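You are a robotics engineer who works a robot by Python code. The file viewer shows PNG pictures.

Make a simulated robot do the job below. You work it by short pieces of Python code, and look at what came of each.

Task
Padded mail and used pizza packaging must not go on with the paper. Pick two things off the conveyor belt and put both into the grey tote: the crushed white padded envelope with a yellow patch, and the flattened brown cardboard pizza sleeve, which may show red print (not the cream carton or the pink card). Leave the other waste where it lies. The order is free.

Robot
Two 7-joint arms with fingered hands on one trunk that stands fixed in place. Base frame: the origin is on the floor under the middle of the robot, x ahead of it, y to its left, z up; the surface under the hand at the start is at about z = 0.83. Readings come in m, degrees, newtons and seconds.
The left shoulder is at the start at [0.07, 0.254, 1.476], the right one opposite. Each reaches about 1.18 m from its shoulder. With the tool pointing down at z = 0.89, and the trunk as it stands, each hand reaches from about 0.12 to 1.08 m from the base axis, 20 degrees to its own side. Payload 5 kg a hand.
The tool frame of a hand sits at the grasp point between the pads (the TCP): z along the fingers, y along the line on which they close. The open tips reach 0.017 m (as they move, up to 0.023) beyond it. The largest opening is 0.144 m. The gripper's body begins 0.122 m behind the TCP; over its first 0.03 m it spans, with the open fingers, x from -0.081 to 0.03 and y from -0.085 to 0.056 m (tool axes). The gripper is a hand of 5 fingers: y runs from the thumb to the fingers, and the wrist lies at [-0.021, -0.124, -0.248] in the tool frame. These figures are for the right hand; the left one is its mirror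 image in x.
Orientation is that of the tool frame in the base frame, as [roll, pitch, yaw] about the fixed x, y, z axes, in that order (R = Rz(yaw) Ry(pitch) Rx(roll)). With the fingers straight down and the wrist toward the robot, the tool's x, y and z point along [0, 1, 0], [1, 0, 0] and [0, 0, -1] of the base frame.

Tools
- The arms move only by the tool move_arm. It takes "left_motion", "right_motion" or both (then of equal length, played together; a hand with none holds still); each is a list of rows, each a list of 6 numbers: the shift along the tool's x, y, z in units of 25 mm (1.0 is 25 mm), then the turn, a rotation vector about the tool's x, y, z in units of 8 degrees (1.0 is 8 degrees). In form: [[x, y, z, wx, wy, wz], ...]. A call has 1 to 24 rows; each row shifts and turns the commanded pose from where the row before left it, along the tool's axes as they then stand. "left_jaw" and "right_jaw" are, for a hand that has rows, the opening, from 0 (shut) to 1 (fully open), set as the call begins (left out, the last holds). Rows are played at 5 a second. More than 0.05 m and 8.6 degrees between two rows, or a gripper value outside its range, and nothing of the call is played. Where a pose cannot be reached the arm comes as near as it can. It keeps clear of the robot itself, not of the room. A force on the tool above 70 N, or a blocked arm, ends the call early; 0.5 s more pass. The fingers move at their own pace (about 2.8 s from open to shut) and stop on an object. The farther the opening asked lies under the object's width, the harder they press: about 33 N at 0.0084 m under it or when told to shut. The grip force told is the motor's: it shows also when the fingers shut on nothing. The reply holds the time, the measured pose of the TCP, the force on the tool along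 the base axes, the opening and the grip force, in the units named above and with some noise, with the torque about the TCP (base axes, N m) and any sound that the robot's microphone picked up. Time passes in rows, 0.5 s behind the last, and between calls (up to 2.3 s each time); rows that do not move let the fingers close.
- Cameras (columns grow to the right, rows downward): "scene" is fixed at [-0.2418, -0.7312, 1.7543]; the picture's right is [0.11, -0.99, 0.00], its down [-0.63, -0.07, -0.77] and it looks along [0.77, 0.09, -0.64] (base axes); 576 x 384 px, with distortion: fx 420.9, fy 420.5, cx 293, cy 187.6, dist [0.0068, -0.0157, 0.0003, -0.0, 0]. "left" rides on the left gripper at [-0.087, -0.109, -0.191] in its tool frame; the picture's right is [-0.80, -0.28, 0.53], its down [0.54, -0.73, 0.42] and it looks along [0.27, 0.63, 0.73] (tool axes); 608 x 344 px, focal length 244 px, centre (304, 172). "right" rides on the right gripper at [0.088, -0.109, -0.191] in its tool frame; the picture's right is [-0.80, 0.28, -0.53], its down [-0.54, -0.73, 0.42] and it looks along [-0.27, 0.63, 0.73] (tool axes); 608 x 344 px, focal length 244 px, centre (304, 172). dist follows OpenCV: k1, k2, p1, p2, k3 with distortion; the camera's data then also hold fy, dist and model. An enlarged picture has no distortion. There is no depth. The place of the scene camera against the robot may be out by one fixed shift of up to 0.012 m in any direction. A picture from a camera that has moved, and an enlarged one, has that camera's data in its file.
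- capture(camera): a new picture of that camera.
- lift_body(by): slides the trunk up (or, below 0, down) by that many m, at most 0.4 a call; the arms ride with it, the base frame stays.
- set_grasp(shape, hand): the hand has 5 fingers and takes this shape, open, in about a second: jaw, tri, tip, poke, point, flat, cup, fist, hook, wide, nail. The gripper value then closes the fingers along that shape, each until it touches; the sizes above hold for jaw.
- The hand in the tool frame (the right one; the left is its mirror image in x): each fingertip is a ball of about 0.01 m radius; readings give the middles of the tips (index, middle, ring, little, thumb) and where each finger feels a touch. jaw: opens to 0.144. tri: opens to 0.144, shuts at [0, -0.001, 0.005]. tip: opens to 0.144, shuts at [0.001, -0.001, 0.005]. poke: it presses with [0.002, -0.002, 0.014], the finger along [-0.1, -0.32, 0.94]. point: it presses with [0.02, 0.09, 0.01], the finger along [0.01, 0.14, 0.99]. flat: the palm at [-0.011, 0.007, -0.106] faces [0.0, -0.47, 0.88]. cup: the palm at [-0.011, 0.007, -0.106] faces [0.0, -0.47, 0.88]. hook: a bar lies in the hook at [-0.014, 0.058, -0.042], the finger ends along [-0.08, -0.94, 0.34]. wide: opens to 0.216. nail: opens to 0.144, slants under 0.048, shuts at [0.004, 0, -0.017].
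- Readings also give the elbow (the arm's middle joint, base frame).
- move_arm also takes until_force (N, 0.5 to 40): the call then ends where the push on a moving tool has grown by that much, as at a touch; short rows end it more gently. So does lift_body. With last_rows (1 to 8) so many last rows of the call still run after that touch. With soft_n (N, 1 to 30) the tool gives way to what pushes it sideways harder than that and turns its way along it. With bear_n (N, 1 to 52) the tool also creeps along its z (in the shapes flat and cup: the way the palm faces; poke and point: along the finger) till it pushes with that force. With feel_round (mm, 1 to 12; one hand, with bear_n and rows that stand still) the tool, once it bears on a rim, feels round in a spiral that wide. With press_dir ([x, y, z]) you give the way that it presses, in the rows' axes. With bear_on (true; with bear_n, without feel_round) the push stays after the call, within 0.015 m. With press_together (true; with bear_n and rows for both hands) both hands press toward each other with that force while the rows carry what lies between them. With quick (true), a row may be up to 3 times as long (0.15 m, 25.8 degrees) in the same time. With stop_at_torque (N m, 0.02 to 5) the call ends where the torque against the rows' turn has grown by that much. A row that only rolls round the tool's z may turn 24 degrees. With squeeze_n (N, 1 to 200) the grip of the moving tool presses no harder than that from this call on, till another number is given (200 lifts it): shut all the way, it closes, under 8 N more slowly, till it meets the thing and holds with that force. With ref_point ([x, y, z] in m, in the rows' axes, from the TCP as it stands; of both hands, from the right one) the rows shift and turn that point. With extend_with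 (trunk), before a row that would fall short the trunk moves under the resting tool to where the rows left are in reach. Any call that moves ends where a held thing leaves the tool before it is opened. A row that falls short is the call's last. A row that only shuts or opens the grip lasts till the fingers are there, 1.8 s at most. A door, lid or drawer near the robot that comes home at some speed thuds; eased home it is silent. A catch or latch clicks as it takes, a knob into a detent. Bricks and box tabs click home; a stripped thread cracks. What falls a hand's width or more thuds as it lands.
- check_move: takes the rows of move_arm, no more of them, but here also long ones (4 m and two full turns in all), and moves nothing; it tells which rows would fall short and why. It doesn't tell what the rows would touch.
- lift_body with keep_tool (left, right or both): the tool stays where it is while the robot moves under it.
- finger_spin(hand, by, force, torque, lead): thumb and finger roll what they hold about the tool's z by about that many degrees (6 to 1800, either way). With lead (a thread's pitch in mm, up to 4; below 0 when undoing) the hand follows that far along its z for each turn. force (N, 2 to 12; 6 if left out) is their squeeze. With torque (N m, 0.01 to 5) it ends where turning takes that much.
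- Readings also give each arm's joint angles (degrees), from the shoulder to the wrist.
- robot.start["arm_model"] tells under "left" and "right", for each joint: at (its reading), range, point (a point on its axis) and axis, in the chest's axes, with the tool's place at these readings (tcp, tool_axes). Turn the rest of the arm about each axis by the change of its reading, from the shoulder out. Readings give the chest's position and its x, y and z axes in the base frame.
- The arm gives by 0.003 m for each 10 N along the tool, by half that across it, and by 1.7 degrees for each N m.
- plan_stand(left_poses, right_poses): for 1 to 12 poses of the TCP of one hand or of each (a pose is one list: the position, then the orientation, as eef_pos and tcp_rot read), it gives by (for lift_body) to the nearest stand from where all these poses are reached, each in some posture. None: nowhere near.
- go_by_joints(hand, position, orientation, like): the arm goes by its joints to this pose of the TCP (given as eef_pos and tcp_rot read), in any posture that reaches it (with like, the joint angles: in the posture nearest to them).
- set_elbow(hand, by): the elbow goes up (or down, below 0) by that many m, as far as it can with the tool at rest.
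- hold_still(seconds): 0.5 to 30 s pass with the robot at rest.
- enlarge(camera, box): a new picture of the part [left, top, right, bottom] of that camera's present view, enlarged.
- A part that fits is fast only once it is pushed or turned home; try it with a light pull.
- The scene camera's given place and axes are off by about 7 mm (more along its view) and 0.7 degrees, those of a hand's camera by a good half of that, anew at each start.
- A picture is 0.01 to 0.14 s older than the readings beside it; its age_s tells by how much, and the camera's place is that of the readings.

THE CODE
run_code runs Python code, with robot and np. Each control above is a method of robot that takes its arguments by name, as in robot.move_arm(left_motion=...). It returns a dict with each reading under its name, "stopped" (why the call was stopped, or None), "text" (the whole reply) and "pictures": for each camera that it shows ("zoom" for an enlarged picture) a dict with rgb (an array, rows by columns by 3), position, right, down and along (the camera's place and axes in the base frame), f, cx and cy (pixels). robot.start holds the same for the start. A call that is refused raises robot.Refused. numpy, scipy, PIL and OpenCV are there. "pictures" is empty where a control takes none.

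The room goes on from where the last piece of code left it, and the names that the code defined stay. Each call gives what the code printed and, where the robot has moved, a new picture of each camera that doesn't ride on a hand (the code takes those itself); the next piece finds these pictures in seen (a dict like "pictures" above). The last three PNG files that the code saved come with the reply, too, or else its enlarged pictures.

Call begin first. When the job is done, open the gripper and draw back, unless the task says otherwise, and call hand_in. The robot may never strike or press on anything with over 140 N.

Request:
begin()

```text
The code runs in /workdir/runs/start0.
clock: 0.0
left_eef_pos: [0.8054, -0.0218, 1.294]
left_tcp_rot: [-180.0, -0.1, 90.1]
left_ft_force: [-0.1, 0.4, 0.2]
left_ft_torque: [0.03, 0.04, 0.0]
left_gripper_width: 0.1436
left_grasp_force: 0.1
left_shape: jaw
left_fingertips: [[-0.0091, 0.0813, 0.0046], [0.0163, 0.0825, 0.006], [0.0383, 0.0827, -0.0003], [0.0609, 0.08, -0.0266], [0.001, -0.0827, 0.0027]]
left_joint angles: [58.8, 4.1, -37.3, 95.6, 17.1, -109.9, 40.4]
left_elbow: [0.4857, 0.2639, 1.2562]
right_eef_pos: [0.5075, -0.6025, 1.2645]
right_tcp_rot: [-179.9, -0.1, 90.1]
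right_ft_force: [0.9, 0.3, 0.6]
right_ft_torque: [-0.01, -0.02, 0.0]
right_gripper_width: 0.1432
right_grasp_force: 0.1
right_shape: jaw
right_fingertips: [[0.0087, 0.0803, 0.005], [-0.0162, 0.0808, 0.0066], [-0.0382, 0.0834, -0.0002], [-0.0616, 0.08, -0.0264], [0.0004, -0.0829, 0.0039]]
right_joint angles: [-3.2, 146.8, -42.1, 124.9, 55.3, 8.8, 73.7]
right_elbow: [0.1174, -0.5325, 1.8496]
trunk travel left (down, up): [-0.573, 0.367]
chest position: [0.0074, -0.003, 1.4753]
chest axes: [[1.0, 0.0004, -0.0049], [-0.0004, 1.0, 0.0024], [0.0049, -0.0024, 1.0]]
at 0 s; pictures: scene
```

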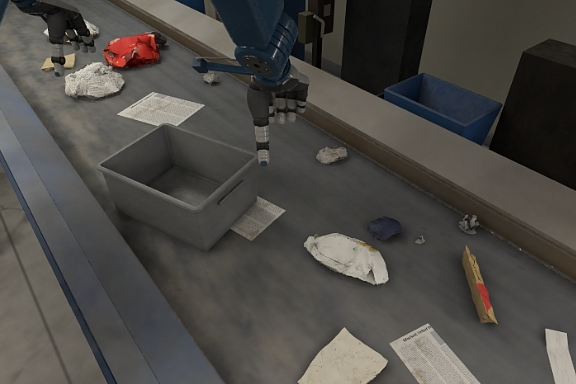

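```python
from PIL import Image
import numpy as np
print(robot.start.keys())
s=robot.start['pictures']['scene']
print({k:v for k,v in s.items() if k!='rgb'})
def save(p,name,scale=1):
    im=Image.fromarray(np.asarray(p['rgb']).astype(np.uint8))
    if scale!=1: im=im.resize((int(im.width*scale),int(im.height*scale)),Image.LANCZOS)
    im.save(name)
r=robot.capture(camera='scene'); print(r['text']); save(r['pictures']['scene'],'scene.png',2)
r=robot.capture(camera='left'); print(r['text']); save(r['pictures']['left'],'left.png',2)
r=robot.capture(camera='right'); print(r['text']); save(r['pictures']['right'],'right.png',2)
print(robot.start['arm_model'])
```

```text
dict_keys(['stopped', 'text', 'clock', 'left_eef_pos', 'left_tcp_rot', 'left_ft_force', 'left_ft_torque', 'left_gripper_width', 'left_grasp_force', 'left_shape', 'left_fingertips', 'left_joint angles', 'left_elbow', 'right_eef_pos', 'right_tcp_rot', 'right_ft_force', 'right_ft_torque', 'right_gripper_width', 'right_grasp_force', 'right_shape', 'right_fingertips', 'right_joint angles', 'right_elbow', 'trunk travel left (down, up)', 'chest position', 'chest axes', 'pictures', 'arm_model'])
{'position': array([-0.2418, -0.7312,  1.7543]), 'right': array([ 0.1113, -0.9938,  0.    ]), 'down': array([-0.6319, -0.0707, -0.7718]), 'along': array([ 0.767 ,  0.0859, -0.6358]), 'f': 420.9, 'cx': 293.0, 'cy': 187.6, 'fy': 420.5, 'dist': array([ 0.0068, -0.0157,  0.0003, -0.    ,  0.    ]), 'model': 'radial', 'age_s': 0.034}
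taken
taken
taken
{'left': {'at': [58.81, 4.05, -37.28, 95.57, 17.05, -109.95, 40.42], 'range': [[-66.0, 170.0], [-23.0, 147.0], [-147.0, 147.0], [2.0, 144.0], [-164.0, 164.0], [-115.0, 115.0], [-172.0, 172.0]], 'point': [[0.0627, 0.1752, 0.0003], [0.0627, 0.2573, 0.0001], [0.1829, 0.267, -0.0718], [0.4789, 0.2686, -0.2165], [0.5602, 0.1851, -0.1342], [0.6661, 0.0069, 0.074], [0.6996, 0.0068, 0.0304]], 'axis': [[0.0, -1.0, 0.0024], [0.5137, 0.002, 0.858], [-0.8558, -0.0694, 0.5126], [-0.2629, -0.795, -0.5466], [-0.3604, 0.6065, -0.7088], [-0.5138, -0.7632, -0.3918], [-0.6089, 0.0027, 0.7932]], 'slides': [False, False, False, False, False, False, False], 'tcp': [0.7926, -0.0152, -0.173], 'tool_axes': [[-0.0006, 1.0, -0.0039], [1.0, 0.0007, 0.0089], [0.0089, -0.0039, -1.0]]}, 'right': {'at': [-3.21, 146.81, -42.14, 124.9, 55.31, 8.79, 73.67], 'range': [[-66.0, 170.0], [-23.0, 147.0], [-147.0, 147.0], [2.0, 144.0], [-164.0, 164.0], [-115.0, 115.0], [-172.0, 172.0]], 'point': [[0.0627, -0.1682, 0.0012], [0.0627, -0.2502, 0.0014], [0.0687, -0.3268, 0.1189], [0.1081, -0.5252, 0.3789], [0.2023, -0.5729, 0.283], [0.369, -0.6167, 0.0451], [0.4025, -0.6169, 0.0015]], 'axis': [[0.0, -1.0, 0.0024], [-0.9987, 0.0001, 0.0511], [0.0428, -0.5454, 0.8371], [0.6908, 0.6214, 0.3696], [0.5675, -0.1492, -0.8097], [0.7616, -0.2787, 0.5851], [0.6087, -0.0026, -0.7934]], 'slides': [False, False, False, False, False, False, False], 'tcp': [0.4955, -0.5963, -0.2021], 'tool_axes': [[-0.0005, 1.0, -0.0036], [1.0, 0.0005, 0.0086], [0.0086, -0.0036, -1.0]]}}
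at 0 s; pictures: scene.png, left.png, right.png
```

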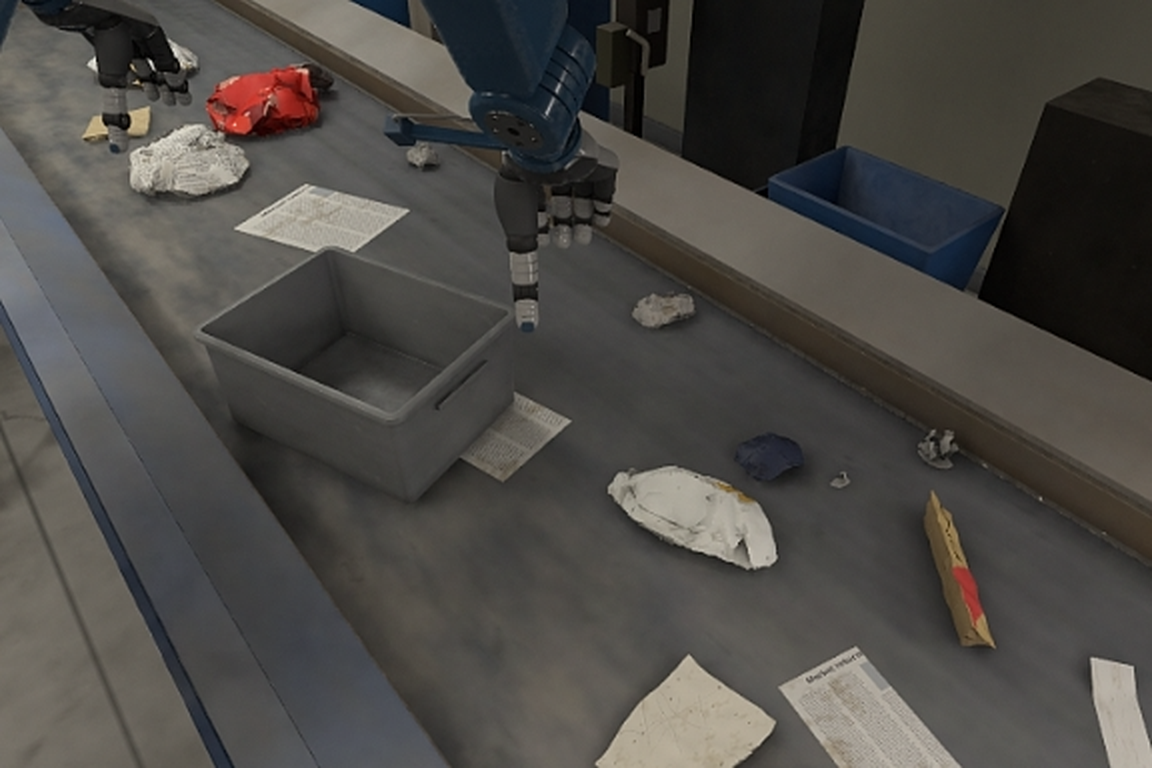

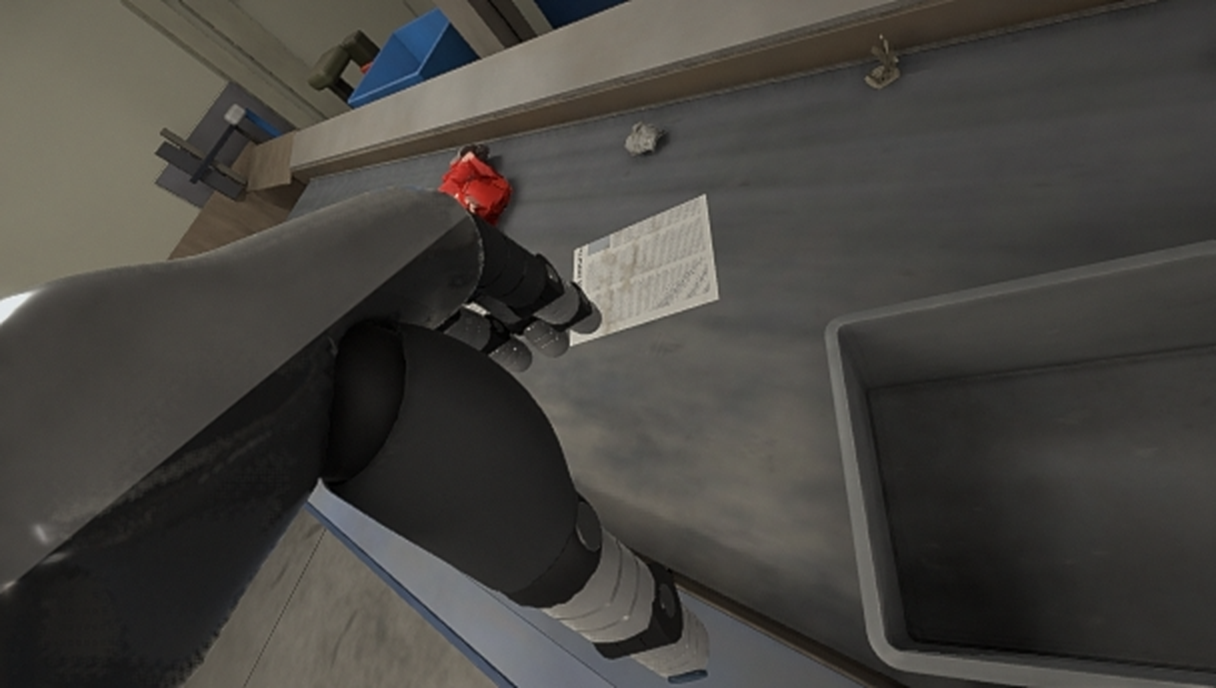

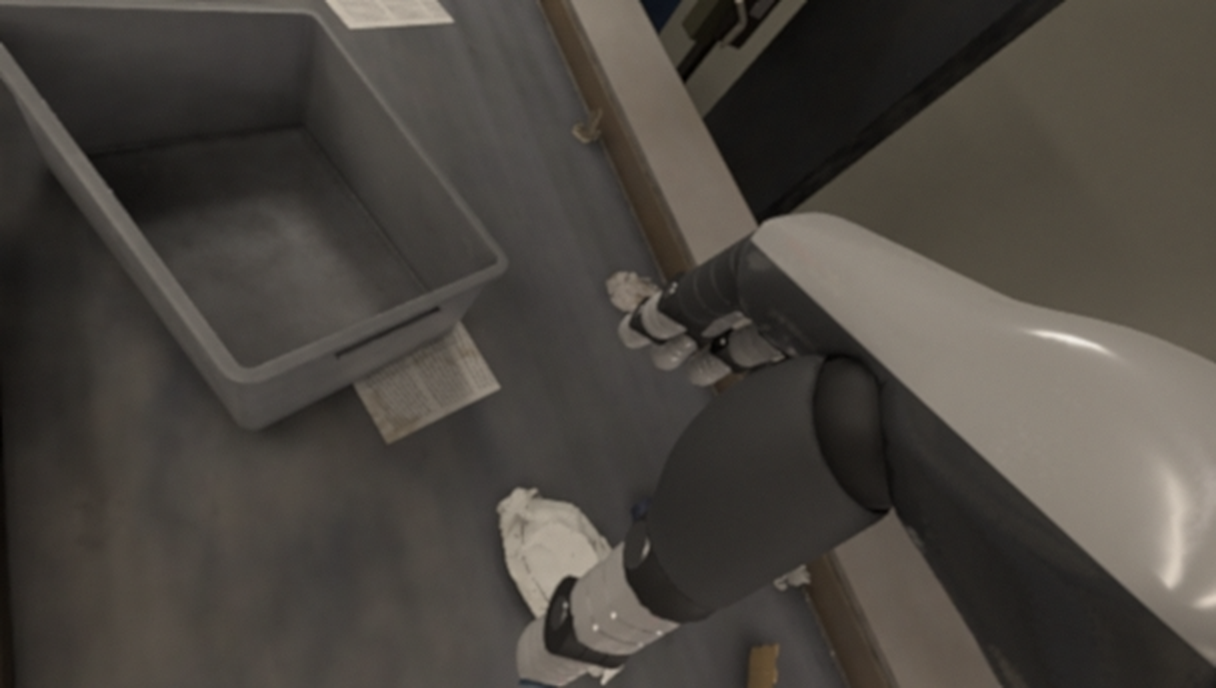

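```python
r=robot.enlarge(camera='scene',box=[290,200,410,300]); zA=r['pictures']['zoom']; save(zA,'a.png'); print(zA['rgb'].shape, {k:v for k,v in zA.items() if k!='rgb'})
r=robot.enlarge(camera='scene',box=[420,230,540,340]); zB=r['pictures']['zoom']; save(zB,'b.png'); print(zB['rgb'].shape)
r=robot.enlarge(camera='scene',box=[20,0,200,120]); zC=r['pictures']['zoom']; save(zC,'c.png')
```

```text
(384, 576, 3) {'position': array([-0.2418, -0.7312,  1.7543]), 'right': array([ 0.1113, -0.9938,  0.    ]), 'down': array([-0.6319, -0.0707, -0.7718]), 'along': array([ 0.767 ,  0.0859, -0.6358]), 'f': 1615.6, 'cx': 69.1, 'cy': -47.6, 'age_s': 0.034}
(384, 576, 3)
at 0 s; pictures: a.png, b.png, c.png
```

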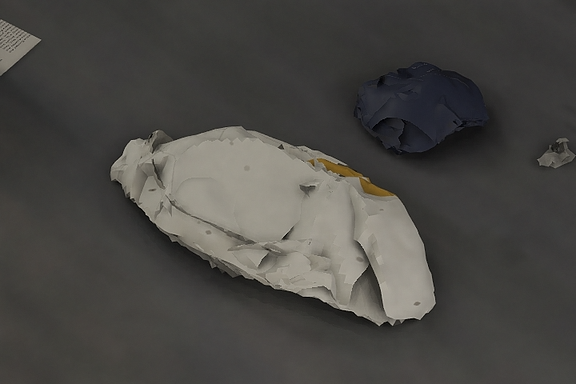

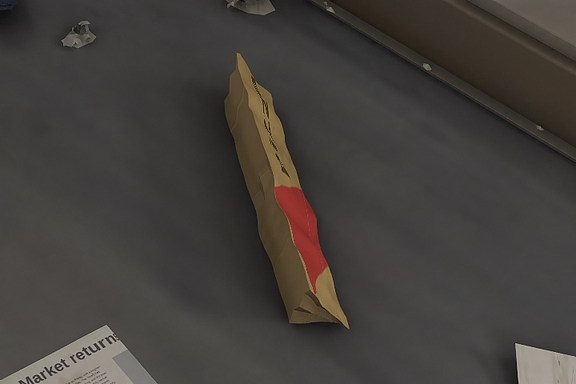

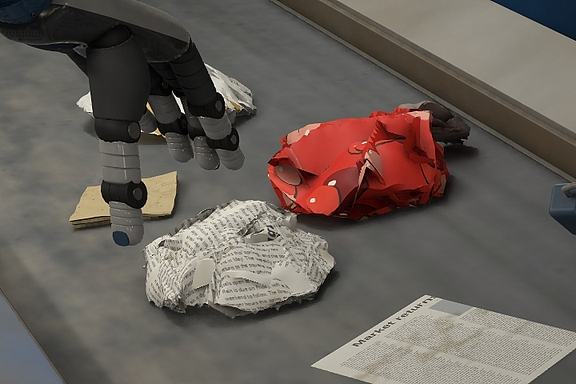

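```python
import cv2
from scipy.spatial.transform import Rotation as Rot
def ray(p,u,v):
    fy=p.get('fy',p['f'])
    if 'dist' in p and p['dist'] is not None:
        K=np.array([[p['f'],0,p['cx']],[0,fy,p['cy']],[0,0,1.]])
        x,y=cv2.undistortPoints(np.array([[[u,v]]],float),K,np.array(p['dist'],float))[0,0]
    else:
        x,y=(u-p['cx'])/p['f'],(v-p['cy'])/fy
    d=np.array(p['along'])+x*np.array(p['right'])+y*np.array(p['down'])
    return np.array(p['position']),d/np.linalg.norm(d)
def onz(p,u,v,z=0.83):
    o,d=ray(p,u,v); return o+d*(z-o[2])/d[2]
def proj(p,X):
    d=np.array(X)-np.array(p['position'])
    z=d@np.array(p['along']); 
    return np.array([p['cx']+p['f']*(d@np.array(p['right']))/z, p['cy']+p.get('fy',p['f'])*(d@np.array(p['down']))/z])
def tri(obs):
    A=np.zeros((3,3));b=np.zeros(3);rs=[]
    for p,u,v in obs:
        o,d=ray(p,u,v);M=np.eye(3)-np.outer(d,d);A+=M;b+=M@o;rs.append((o,M))
    X=np.linalg.solve(A,b)
    return X,[round(float(np.linalg.norm(M@(X-o))),4) for o,M in rs]
np.set_printoptions(precision=4,suppress=True)
S=robot.start['pictures']['scene']
for n,(u,v) in dict(envL=(305,244),envR=(385,282),envC=(346,257),slvT=(466,246),slvB=(489,323),blue=(384,229),white2=(75,30),tan=(58,62),red=(133,52),news=(94,82),cream=(345,360),pink=(560,360),toteb=(207,250),toteb2=(117,210)).items():
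    print(n,onz(S,u,v))
r=robot.enlarge(camera='scene',box=[30,10,126,74]); save(r['pictures']['zoom'],'a.png',2)
r=robot.enlarge(camera='scene',box=[280,290,576,384]); save(r['pictures']['zoom'],'b.png',2)
```

```text
envL [ 0.6152 -0.6711  0.83  ]
envR [ 0.5004 -0.8992  0.83  ]
envC [ 0.5779 -0.7928  0.83  ]
slvT [ 0.6603 -1.1444  0.83  ]
slvB [ 0.4018 -1.1486  0.83  ]
blue [ 0.7047 -0.9076  0.83  ]
white2 [2.283  0.9422 0.83  ]
tan [1.7968 0.7787 0.83  ]
red [1.9757 0.4302 0.83  ]
news [1.5839 0.4676 0.83  ]
cream [ 0.265 -0.795  0.83 ]
pink [ 0.3196 -1.2884  0.83  ]
toteb [ 0.5597 -0.3882  0.83  ]
toteb2 [ 0.6962 -0.052   0.83  ]
at 0 s; pictures: a.png, b.png
```

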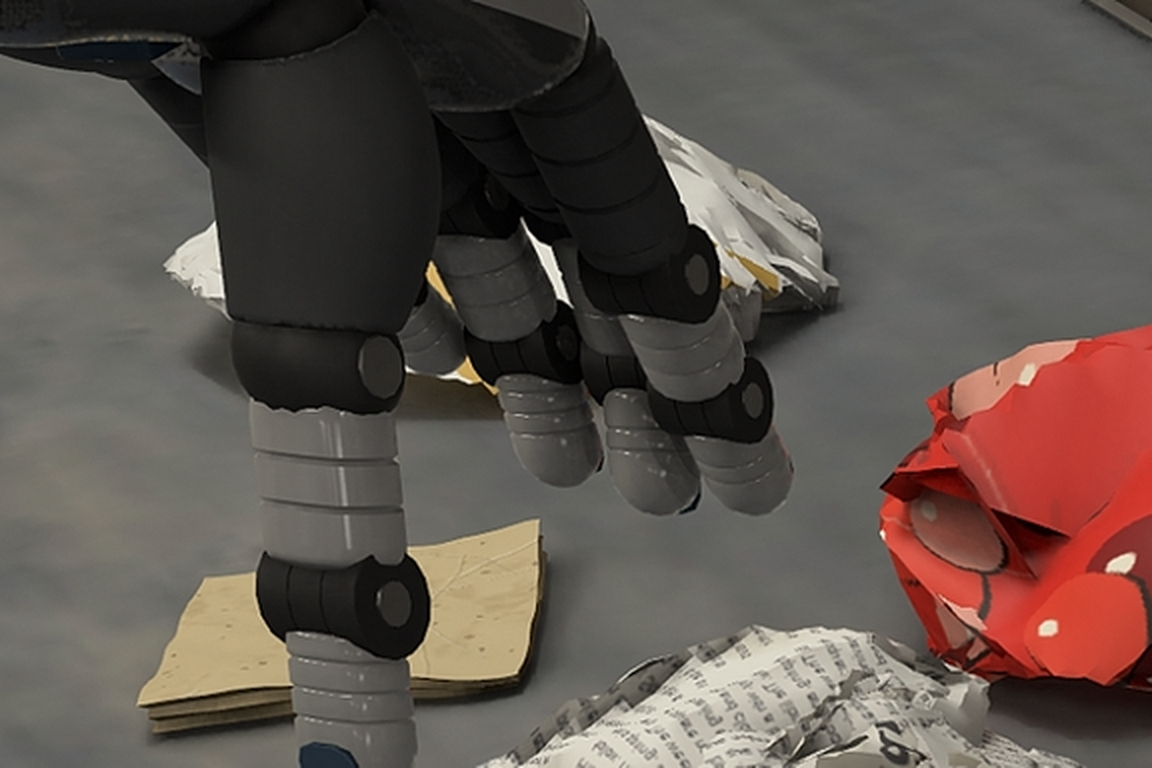

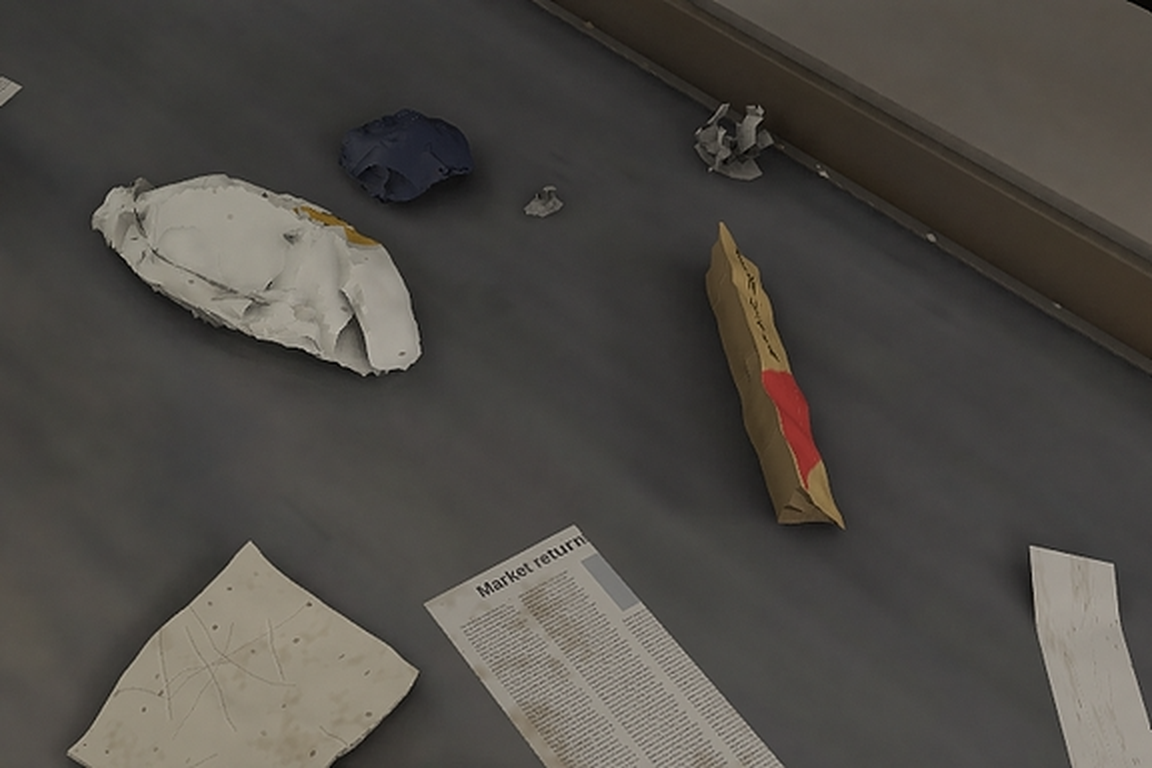

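```python
S=robot.capture(camera='scene')['pictures']['scene']
Lp=robot.capture(camera='left')['pictures']['left']
Rp=robot.capture(camera='right')['pictures']['right']
print({k:v for k,v in Rp.items() if k!='rgb'})
print('near',tri([(S,393/2,420/2),(Rp,240/2,377/2)]))
print('right',tri([(S,515/2,308/2),(Rp,505/2,265/2)]))
print('back',tri([(S,330/2,250/2),(Rp,318/2,10/2),(Lp,830/2,325/2)]))
print('left',tri([(S,197/2,331/2),(Lp,880/2,660/2)]))
print('paper corner',tri([(S,571/2,421/2),(Rp,500/2,387/2)]))
print('paper corner',tri([(S,502/2,481/2),(Rp,388/2,442/2)]))
print('paper2 corner',tri([(S,409/2,210/2),(Lp,706/2,195/2)]))
print('env tip',tri([(S,610/2,490/2),(Rp,500/2,505/2)]))
print('slv tip',tri([(S,933/2,491/2),(Rp,778/2,645/2)]))
for yaw in [90,60,30,0,-20]:
    print(yaw, robot.plan_stand(right_poses=[[0.53,-1.146,0.85,180,0,yaw]])['text'])
```

```text
{'position': array([ 0.3985, -0.515 ,  1.4569]), 'right': array([ 0.2857, -0.7974,  0.5317]), 'down': array([-0.7262, -0.5421, -0.4228]), 'along': array([ 0.6253, -0.2653, -0.7339]), 'f': 244.4, 'cx': 304.0, 'cy': 172.0, 'age_s': 0.043}
near (array([ 0.536 , -0.3958,  1.0109]), [0.0048, 0.0048])
right (array([ 0.7539, -0.5177,  1.0491]), [0.003, 0.003])
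back (array([ 0.9613, -0.1639,  1.0024]), [0.0113, 0.0081, 0.0033])
left (array([ 0.6969, -0.0444,  1.0083]), [0.0006, 0.0006])
paper corner (array([ 0.7322, -0.6029,  0.8551]), [0.0055, 0.0055])
paper corner (array([ 0.5982, -0.5184,  0.8476]), [0.0058, 0.0058])
paper2 corner (array([ 1.3953, -0.1551,  0.8492]), [0.0088, 0.0088])
env tip (array([ 0.5939, -0.6755,  0.8516]), [0.0034, 0.0034])
slv tip (array([ 0.5875, -1.1117,  0.9063]), [0.0003, 0.0003])
90 by: None
60 by: None
30 by: None
0 by: None
-20 by: None
at 0 s; pictures: scene
```

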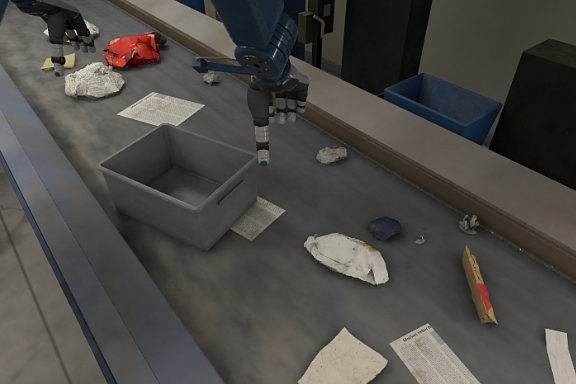

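```python
for n,(u,v) in dict(a=(225,384),b=(120,228),c=(0,65),d=(112,384),e=(0,165),far1=(576,285),far2=(340,137)).items():
    print(n,onz(S,u,v,0.83),onz(S,u,v,0.92))
def Rof(rpy): return Rot.from_euler('xyz',rpy,degrees=True)
def rpy(R): return R.as_euler('xyz',degrees=True)
def pose(yaw,tilt=0,side=0):
    # fingers down, tool y (thumb->fingers) heading = yaw-90 ; tilt>0: fingers point outward (toward +y tool)
    return Rof([180,0,yaw])*Rot.from_euler('x',-tilt,degrees=True)*Rot.from_euler('y',side,degrees=True)
print(pose(0,20).as_matrix())
for P in ([0.578,-0.79,0.85],[0.52,-1.135,0.85],[0.48,-1.135,0.85]):
  for yaw in [70,0,15]:
    out=[]
    for tilt in [0,10,20,30]:
        out.append(robot.plan_stand(right_poses=[list(P)+list(rpy(pose(yaw,tilt)))])['text'])
    print(P,yaw,out)
```

```text
a [ 0.1798 -0.5332  0.83  ] [ 0.1387 -0.5525  0.92  ]
b [ 0.6184 -0.0967  0.83  ] [ 0.5347 -0.1585  0.92  ]
c [1.727  1.0694 0.83  ] [1.5353 0.8941 0.92  ]
d [ 0.1519 -0.2857  0.83  ] [ 0.1136 -0.3291  0.92  ]
e [0.8837 0.485  0.83  ] [0.7741 0.3666 0.92  ]
far1 [ 0.5475 -1.4109  0.83  ] [ 0.4706 -1.3447  0.92  ]
far2 [ 1.2146 -0.7594  0.83  ] [ 1.0728 -0.7566  0.92  ]
[[ 1.      0.      0.    ]
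 [ 0.     -0.9397 -0.342 ]
 [ 0.      0.342  -0.9397]]
[0.578, -0.79, 0.85] 70 ['by: -0.1', 'by: 0.0', 'by: 0.0', 'by: 0.0']
[0.578, -0.79, 0.85] 0 ['by: -0.1', 'by: -0.1', 'by: -0.1', 'by: -0.1']
[0.578, -0.79, 0.85] 15 ['by: 0.0', 'by: 0.0', 'by: 0.0', 'by: 0.0']
[0.52, -1.135, 0.85] 70 ['by: None', 'by: None', 'by: None', 'by: -0.4']
[0.52, -1.135, 0.85] 0 ['by: None', 'by: -0.3', 'by: -0.4', 'by: -0.4']
[0.52, -1.135, 0.85] 15 ['by: None', 'by: -0.3', 'by: -0.4', 'by: -0.4']
[0.48, -1.135, 0.85] 70 ['by: None', 'by: None', 'by: None', 'by: -0.4']
[0.48, -1.135, 0.85] 0 ['by: -0.3', 'by: -0.3', 'by: -0.4', 'by: -0.4']
[0.48, -1.135, 0.85] 15 ['by: -0.3', 'by: -0.3', 'by: -0.4', 'by: -0.4']
at 0 s; pictures: scene
```

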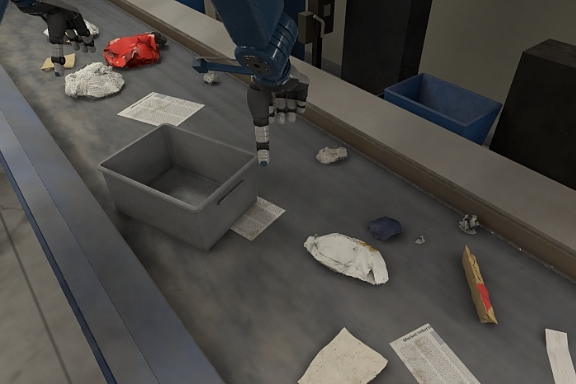

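```python
from scipy.spatial.transform import Slerp
state=dict(robot.start)
def upd(r):
    for k,v in r.items():
        if k!='pictures': state[k]=v
    return r
def cur(hand='right'):
    return np.array(state[hand+'_eef_pos'],float),Rof(state[hand+'_tcp_rot'])
def rows_to(p0,R0,p1,R1,step=0.03,astep=6.0,n=None):
    p1=np.array(p1,float)
    ang=np.degrees((R0.inv()*R1).magnitude())
    if n is None: n=max(1,int(np.ceil(max(np.linalg.norm(p1-p0)/step,ang/astep))))
    sl=Slerp([0,1],Rot.concatenate([R0,R1]))
    rows=[];pp=p0;Rp_=R0
    for i in range(1,n+1):
        t=i/n;p=p0+(p1-p0)*t;R=sl(t)
        rows.append(list(Rp_.inv().apply(p-pp)/0.025)+list(np.degrees((Rp_.inv()*R).as_rotvec())/8))
        pp=p;Rp_=R
    return [[float(x) for x in r] for r in rows]
def brief(r,hand='right'):
    print('t',r.get('clock'),'stop',r.get('stopped'),'pos',r.get(hand+'_eef_pos'),'rot',r.get(hand+'_tcp_rot'),'F',r.get(hand+'_ft_force'),'w',r.get(hand+'_gripper_width'),'g',r.get(hand+'_grasp_force'),'elb',r.get(hand+'_elbow'),'q',r.get(hand+'_joint angles'),'chest',r.get('chest position'))
def chk(p,R=None,hand='right',**kw):
    p0,R0=cur(hand)
    rows=rows_to(p0,R0,p,R if R is not None else R0,**kw)
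    r=robot.check_move(**{hand+'_motion':rows}); print(len(rows),r['text']); return r
def go(p,R=None,hand='right',step=0.03,astep=6.0,n=None,jaw=None,pad=0,**kw):
    p0,R0=cur(hand)
    rows=rows_to(p0,R0,p,R if R is not None else R0,step,astep,n)+[[0]*6]*pad
    while rows:
        a={hand+'_motion':rows[:24]}; rows=rows[24:]
        if jaw is not None: a[hand+'_jaw']=jaw
        r=upd(robot.move_arm(**a,**kw)); brief(r,hand)
        if r.get('stopped'): print(r['text']); break
    return r
def cap(cam='right',name=None,scale=2):
    p=robot.capture(camera=cam)['pictures'][cam]
    if name: save(p,name,scale)
    return p
chk([0.50,-0.88,1.12],pose(80))
chk([0.50,-0.95,1.15],pose(60))
chk([0.56,-0.79,1.05],pose(60))
chk([0.56,-0.79,0.86],pose(60))
```

```text
11 every row is in reach
right fingertips at the last pose, as now bent (base frame): [[0.58, -0.884, 1.118], [0.577, -0.909, 1.117], [0.574, -0.932, 1.123], [0.567, -0.953, 1.149], [0.417, -0.864, 1.119]]
13 every row is in reach
right fingertips at the last pose, as now bent (base frame): [[0.573, -0.981, 1.148], [0.561, -1.003, 1.147], [0.551, -1.024, 1.153], [0.537, -1.041, 1.179], [0.427, -0.907, 1.149]]
10 every row is in reach
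right fingertips at the last pose, as now bent (base frame): [[0.634, -0.822, 1.048], [0.622, -0.844, 1.047], [0.611, -0.864, 1.053], [0.598, -0.882, 1.079], [0.487, -0.747, 1.05]]
15 every row is in reach
right fingertips at the last pose, as now bent (base frame): [[0.634, -0.822, 0.857], [0.622, -0.844, 0.856], [0.612, -0.864, 0.862], [0.598, -0.882, 0.888], [0.488, -0.747, 0.859]]
at 0 s; pictures: scene
```

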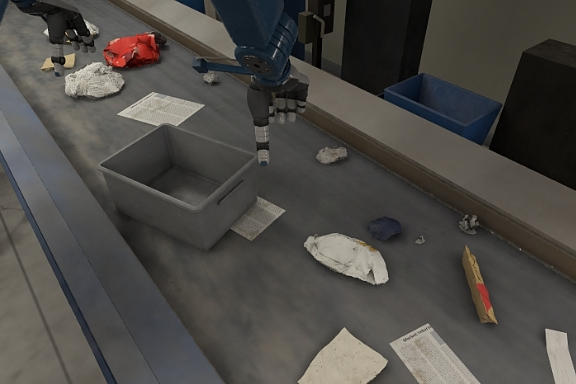

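```python
r=go([0.50,-0.90,1.14],pose(80))
V1=cap('right','v1.png')
r=go([0.50,-0.93,1.14],pose(40))
V2=cap('right','v2.png')
```

```text
t 3.5 stop None pos [0.4989, -0.8982, 1.1385] rot [179.8, -0.1, 79.9] F [0.3, -0.6, 0.6] w 0.1432 g 0.1 elb [0.1925, -0.646, 1.7056] q [-23.0, 126.2, -48.6, 85.5, 50.5, 26.1, 77.7] chest [0.0066, -0.0045, 1.4766]
t 6.1 stop None pos [0.5002, -0.9313, 1.1453] rot [180.0, 0.2, 40.2] F [0.0, -0.3, 0.7] w 0.1432 g 0.0 elb [0.204, -0.6333, 1.7227] q [-23.3, 129.3, -44.9, 91.4, 67.4, -3.1, 94.7] chest [0.0069, -0.0044, 1.4766]
at 6 s; pictures: scene, v1.png, v2.png
```

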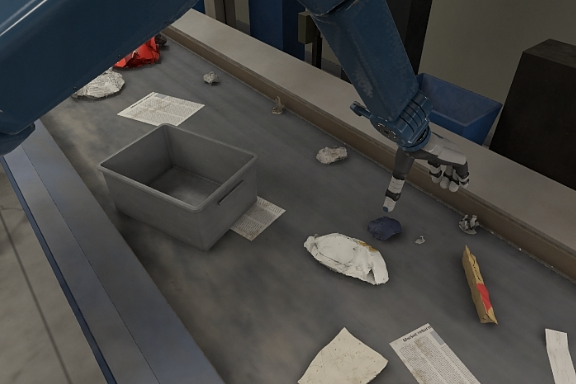

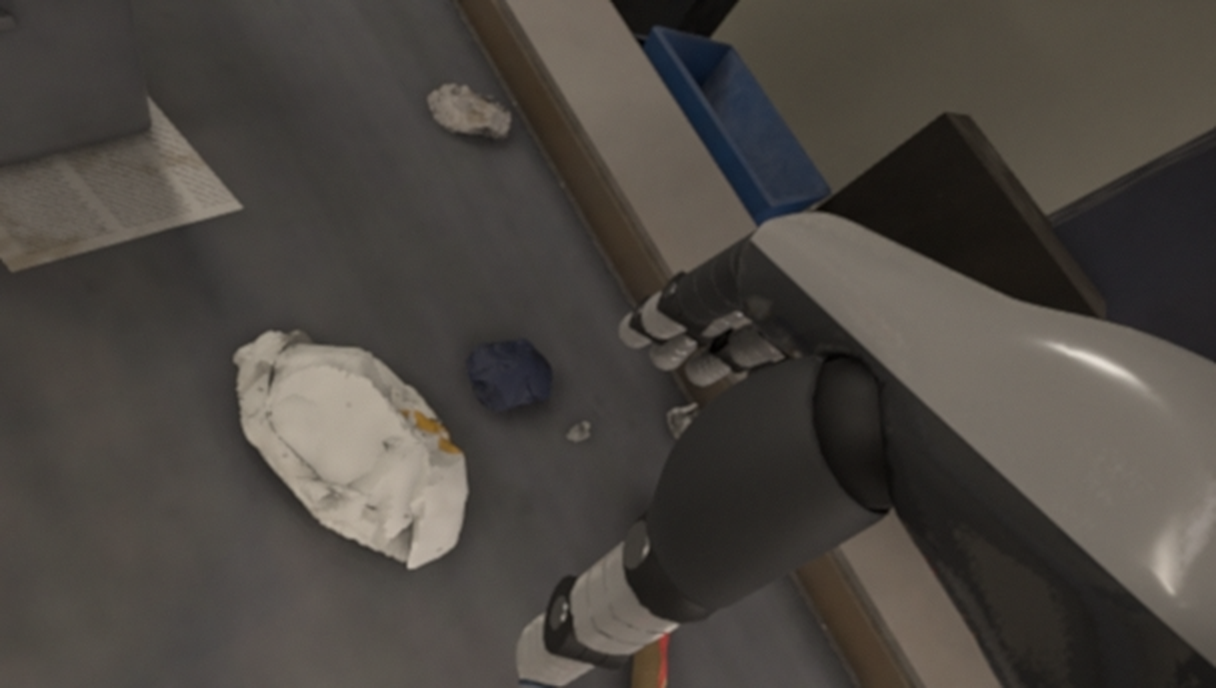

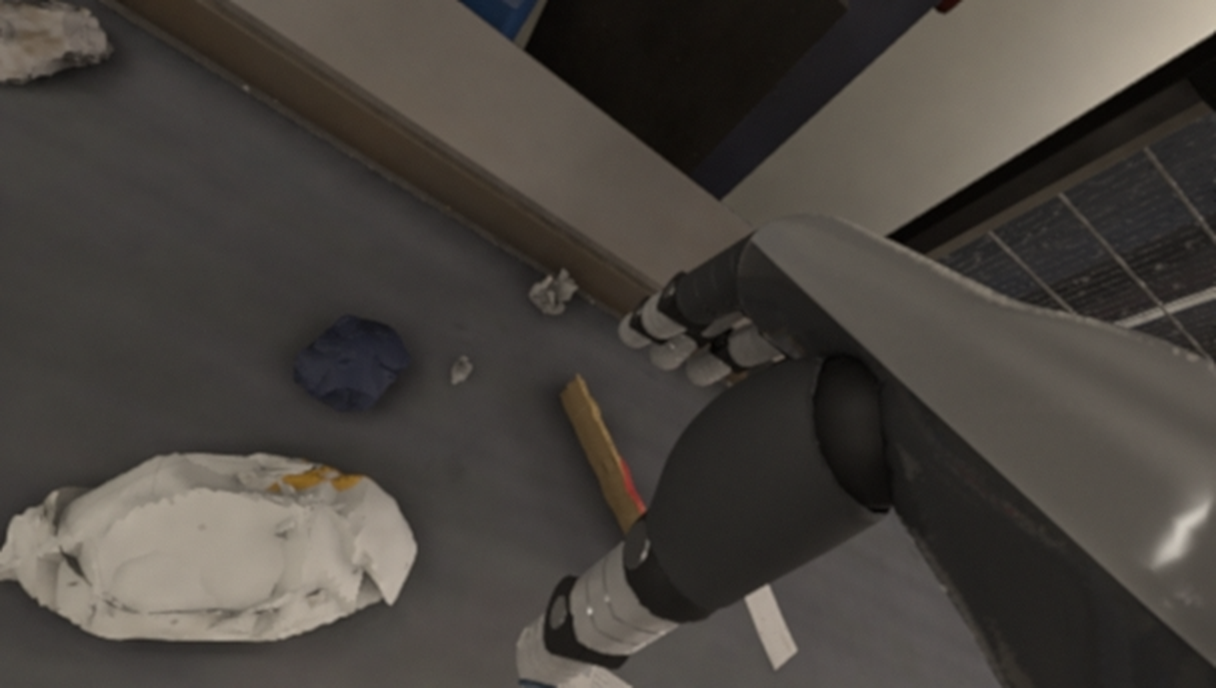

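```python
r=go([0.70,-0.86,1.14],pose(70))
V3=cap('right','v3.png')
def ortho(p,x0,x1,y0,y1,z,res=0.0008,grid=0.05):
    # picture: up = +x, left = +y
    xs=np.arange(x1,x0,-res); ys=np.arange(y1,y0,-res)
    X,Y=np.meshgrid(xs,ys,indexing='ij')
    D=np.stack([X,Y,np.full_like(X,z)],-1)-np.array(p['position'])
    zz=D@np.array(p['along']); xn=(D@np.array(p['right']))/zz; yn=(D@np.array(p['down']))/zz
    if 'dist' in p:
        k=p['dist'];r2=xn**2+yn**2;f=1+k[0]*r2+k[1]*r2**2;xn=xn*f;yn=yn*f
    u=p['cx']+p['f']*xn; v=p['cy']+p.get('fy',p['f'])*yn
    im=cv2.remap(np.asarray(p['rgb']).astype(np.uint8),u.astype(np.float32),v.astype(np.float32),cv2.INTER_CUBIC)
    im=np.clip(im.astype(float)*1.3,0,255).astype(np.uint8).copy()
    for gx in np.arange(np.ceil(x0/grid)*grid,x1,grid):
        i=int((x1-gx)/res); cv2.line(im,(0,i),(im.shape[1],i),(0,160,0),1); cv2.putText(im,'%.2f'%gx,(0,i-2),0,0.4,(255,255,0),1)
    for gy in np.arange(np.ceil(y0/grid)*grid,y1,grid):
        j=int((y1-gy)/res); cv2.line(im,(j,0),(j,im.shape[0]),(0,160,0),1); cv2.putText(im,'%.2f'%gy,(j+2,12),0,0.4,(255,255,0),1)
    return im
rowsim=[np.hstack([ortho(p,0.42,0.76,-0.96,-0.62,z,0.001) for p in (zA,V1,V2,V3)]) for z in (0.84,0.87,0.89)]
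Image.fromarray(np.vstack(rowsim)).save('o.png')
```

```text
t 8.8 stop None pos [0.6996, -0.8608, 1.1367] rot [180.0, 0.0, 69.8] F [-0.2, -0.1, 0.7] w 0.1438 g 0.0 elb [0.3417, -0.5873, 1.6633] q [-49.6, 136.7, -27.4, 72.1, 50.4, 19.9, 105.6] chest [0.0094, -0.0049, 1.4759]
at 9 s; pictures: scene, v3.png, o.png
```

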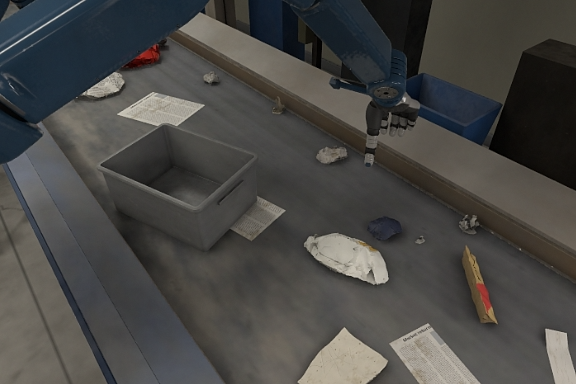

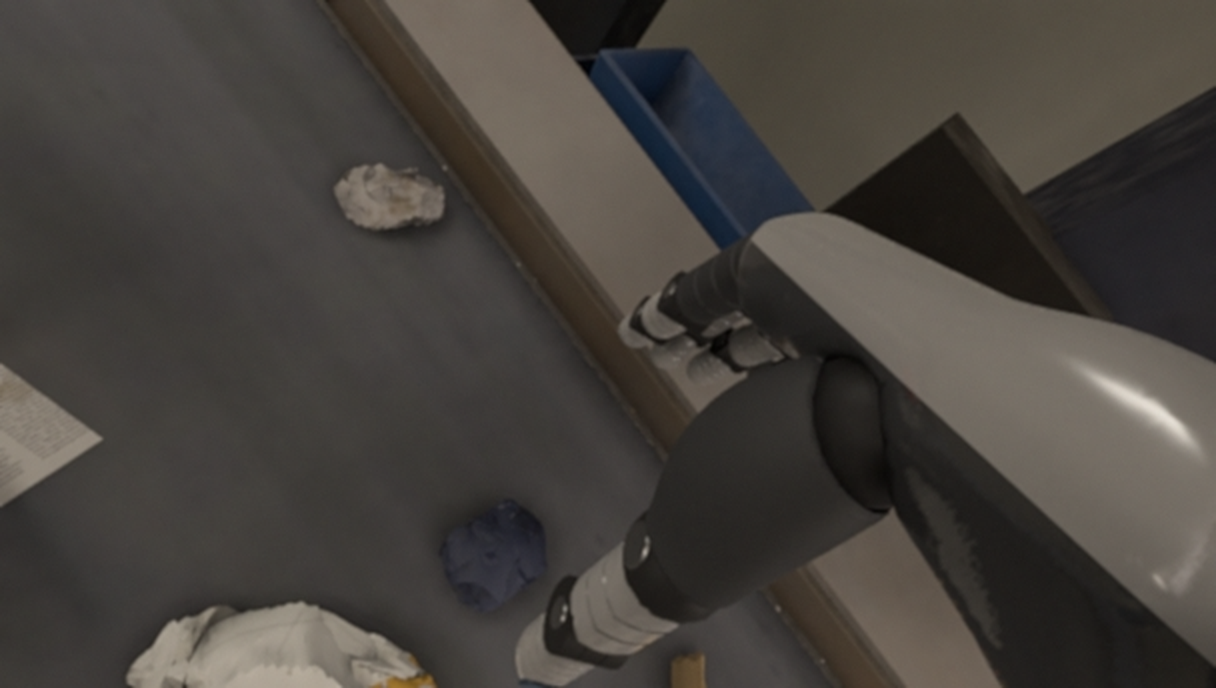

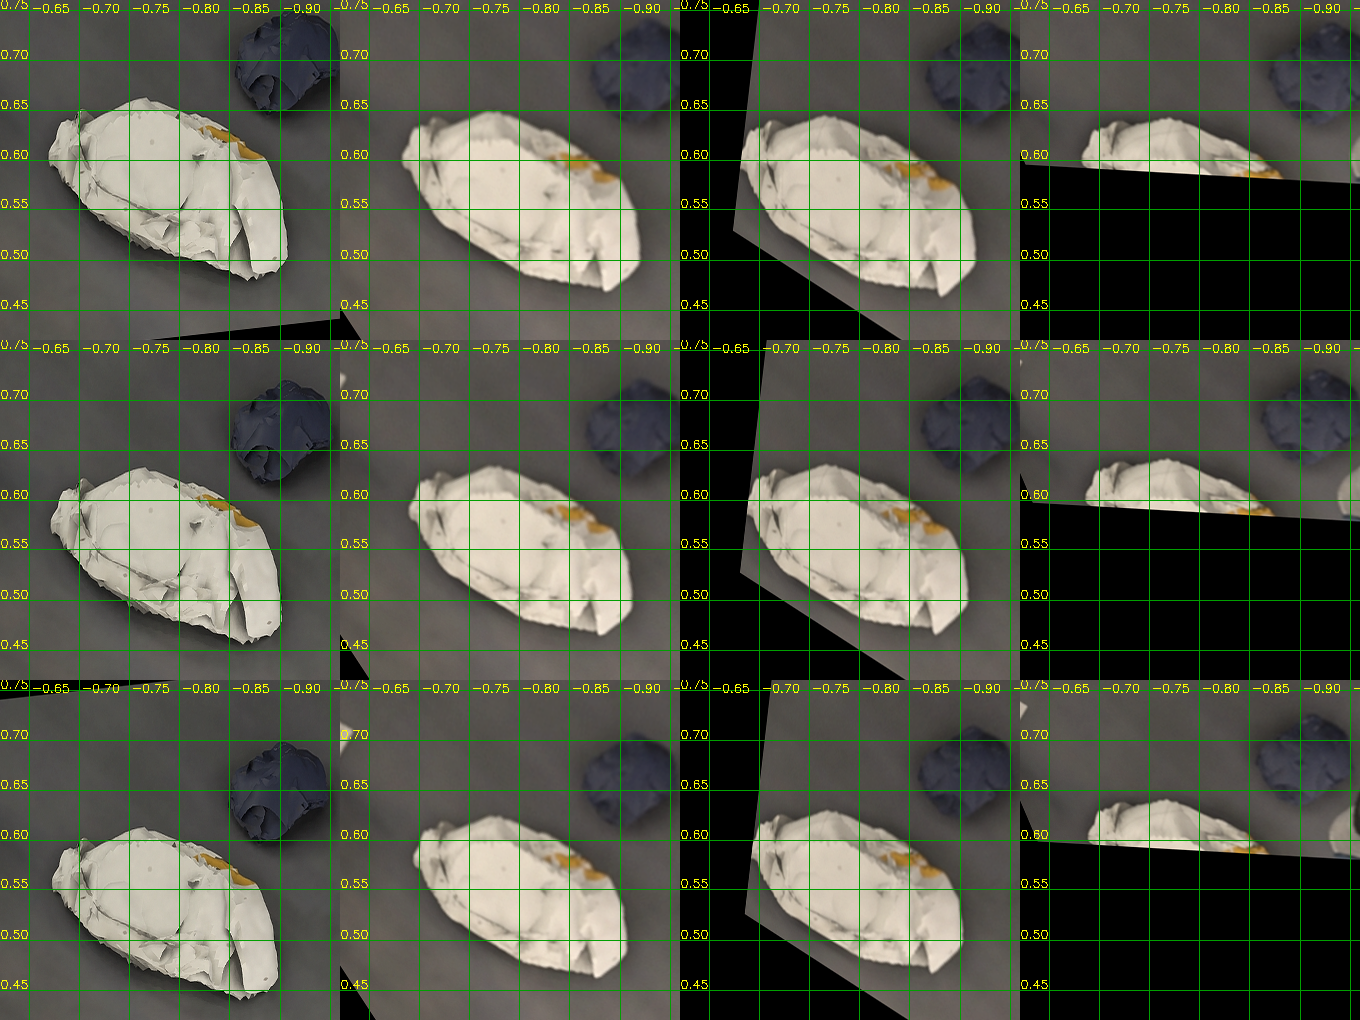

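```python
print('paper corner',tri([(Rp,500/2,387/2),(V1,242/2,207/2),(V3,102/2,439/2)]))
print('paper corner b',tri([(Rp,388/2,442/2),(V1,12/2,271/2)]))
print('yellow',tri([(V1,450/2,447/2),(V2,348/2,482/2),(V3,425/2,682/2)]))
def outline(p,seed,z,thr=130):
    g=cv2.cvtColor(np.asarray(p['rgb']).astype(np.uint8),cv2.COLOR_RGB2HSV)[...,2]
    m=(g>thr).astype(np.uint8); m=cv2.morphologyEx(m,cv2.MORPH_CLOSE,np.ones((3,3)))
    n,lab=cv2.connectedComponents(m); m=(lab==lab[seed[1],seed[0]]).astype(np.uint8)
    c=max(cv2.findContours(m,cv2.RETR_EXTERNAL,cv2.CHAIN_APPROX_NONE)[0],key=len)[:,0]
    return np.array([onz(p,u,v,z) for u,v in c])
for p,seed in ((V1,(170,215)),(V2,(100,275))):
    P=outline(p,seed,0.855,120)[:,:2]
    M=cv2.moments(P.astype(np.float32)); c=np.array([M['m10'],M['m01']])/M['m00']; print('centroid',c)
    for yaw in (55,60,65,70):
        t=np.array([np.cos(np.radians(yaw)),np.sin(np.radians(yaw))]); n=np.array([t[1],-t[0]])
        a=(P-c)@t;b=(P-c)@n
        print(yaw,'len',a.min().round(3),a.max().round(3),[(x,b[abs(a-x)<0.006].min().round(3),b[abs(a-x)<0.006].max().round(3)) for x in (-0.06,-0.04,-0.02,0,0.02,0.04)])
```

```text
paper corner (array([ 0.7482, -0.6117,  0.8329]), [0.0007, 0.0006, 0.0009])
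paper corner b (array([ 0.6063, -0.5239,  0.8295]), [0.0004, 0.0004])
yellow (array([ 0.5822, -0.8819,  0.8292]), [0.0067, 0.0057, 0.0056])
centroid [ 0.5555 -0.8064]
55 len -0.124 0.129 [(-0.06, np.float64(-0.053), np.float64(0.066)), (-0.04, np.float64(-0.06), np.float64(0.066)), (-0.02, np.float64(-0.061), np.float64(0.067)), (0, np.float64(-0.062), np.float64(0.067)), (0.02, np.float64(-0.064), np.float64(0.066)), (0.04, np.float64(-0.065), np.float64(0.06))]
60 len -0.124 0.129 [(-0.06, np.float64(-0.056), np.float64(0.06)), (-0.04, np.float64(-0.062), np.float64(0.063)), (-0.02, np.float64(-0.063), np.float64(0.066)), (0, np.float64(-0.062), np.float64(0.068)), (0.02, np.float64(-0.061), np.float64(0.066)), (0.04, np.float64(-0.061), np.float64(0.062))]
65 len -0.123 0.128 [(-0.06, np.float64(-0.058), np.float64(0.054)), (-0.04, np.float64(-0.064), np.float64(0.059)), (-0.02, np.float64(-0.064), np.float64(0.066)), (0, np.float64(-0.063), np.float64(0.067)), (0.02, np.float64(-0.061), np.float64(0.065)), (0.04, np.float64(-0.059), np.float64(0.066))]
70 len -0.122 0.128 [(-0.06, np.float64(-0.062), np.float64(0.051)), (-0.04, np.float64(-0.066), np.float64(0.056)), (-0.02, np.float64(-0.068), np.float64(0.065)), (0, np.float64(-0.064), np.float64(0.068)), (0.02, np.float64(-0.06), np.float64(0.068)), (0.04, np.float64(-0.056), np.float64(0.07))]
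centroid [ 0.5541 -0.8014]
55 len -0.122 0.129 [(-0.06, np.float64(-0.054), np.float64(0.065)), (-0.04, np.float64(-0.059), np.float64(0.064)), (-0.02, np.float64(-0.061), np.float64(0.066)), (0, np.float64(-0.062), np.float64(0.066)), (0.02, np.float64(-0.063), np.float64(0.066)), (0.04, np.float64(-0.064), np.float64(0.06))]
60 len -0.122 0.129 [(-0.06, np.float64(-0.056), np.float64(0.058)), (-0.04, np.float64(-0.062), np.float64(0.062)), (-0.02, np.float64(-0.062), np.float64(0.065)), (0, np.float64(-0.062), np.float64(0.066)), (0.02, np.float64(-0.061), np.float64(0.067)), (0.04, np.float64(-0.06), np.float64(0.062))]
65 len -0.122 0.128 [(-0.06, np.float64(-0.058), np.float64(0.052)), (-0.04, np.float64(-0.064), np.float64(0.058)), (-0.02, np.float64(-0.064), np.float64(0.062)), (0, np.float64(-0.062), np.float64(0.068)), (0.02, np.float64(-0.06), np.float64(0.065)), (0.04, np.float64(-0.057), np.float64(0.066))]
70 len -0.121 0.127 [(-0.06, np.float64(-0.063), np.float64(0.045)), (-0.04, np.float64(-0.066), np.float64(0.058)), (-0.02, np.float64(-0.067), np.float64(0.063)), (0, np.float64(-0.064), np.float64(0.069)), (0.02, np.float64(-0.06), np.float64(0.067)), (0.04, np.float64(-0.056), np.float64(0.069))]
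at 9 s; pictures: none, as the robot has not moved
```

```python
r=go([0.556,-0.805,1.00],pose(60))
r=upd(robot.set_grasp(shape='wide',hand='right')); print(r['right_fingertips'],r['right_gripper_width'])
for j in (0.76,0.6,0.5,0.76):
    r=upd(robot.move_arm(right_motion=[[0]*6]*4,right_jaw=j)); print(j,r['right_fingertips'],r['right_gripper_width'])
V4=cap('right','v4.png')
brief(r)
```

```text
t 11.7 stop None pos [0.557, -0.8042, 1.0001] rot [-179.9, -0.1, 60.0] F [0.6, 0.4, -0.2] w 0.1438 g 0.0 elb [0.1555, -0.702, 1.584] q [-25.2, 108.6, -25.7, 95.4, 35.7, -15.7, 94.9] chest [0.0079, -0.0058, 1.4736]
[[0.0092, 0.1159, -0.023], [-0.0173, 0.1165, -0.0231], [-0.0387, 0.1134, -0.0253], [-0.0639, 0.1045, -0.0476], [0.002, -0.1188, -0.0229]] 0.2138
0.76 [[0.0077, 0.0923, -0.0011], [-0.0154, 0.0919, -0.0001], [-0.0387, 0.0929, -0.0058], [-0.0617, 0.087, -0.0304], [-0.0007, -0.0932, -0.003]] 0.1617
0.6 [[0.0079, 0.0747, 0.0064], [-0.0152, 0.0748, 0.0042], [-0.0394, 0.0756, -0.0005], [-0.0607, 0.0729, -0.0222], [0.0005, -0.0757, 0.0039]] 0.1281
0.5 [[0.0083, 0.0636, 0.0062], [-0.0146, 0.0636, 0.006], [-0.0384, 0.0649, 0.0002], [-0.0604, 0.0667, -0.0202], [0.0001, -0.0643, 0.0043]] 0.1091
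0.76 [[0.0078, 0.0911, -0.0004], [-0.0166, 0.0922, -0.0005], [-0.0385, 0.0935, -0.0057], [-0.0612, 0.0896, -0.033], [0.0, -0.0926, -0.0029]] 0.1631
t 20.1 stop None pos [0.5569, -0.8042, 1.0001] rot [-179.9, -0.1, 60.0] F [-0.1, -0.5, 0.2] w 0.1631 g 0.0 elb [0.1555, -0.702, 1.584] q [-25.3, 108.6, -25.7, 95.4, 35.7, -15.7, 94.9] chest [0.0078, -0.0059, 1.4736]
at 20 s; pictures: scene, v4.png
```

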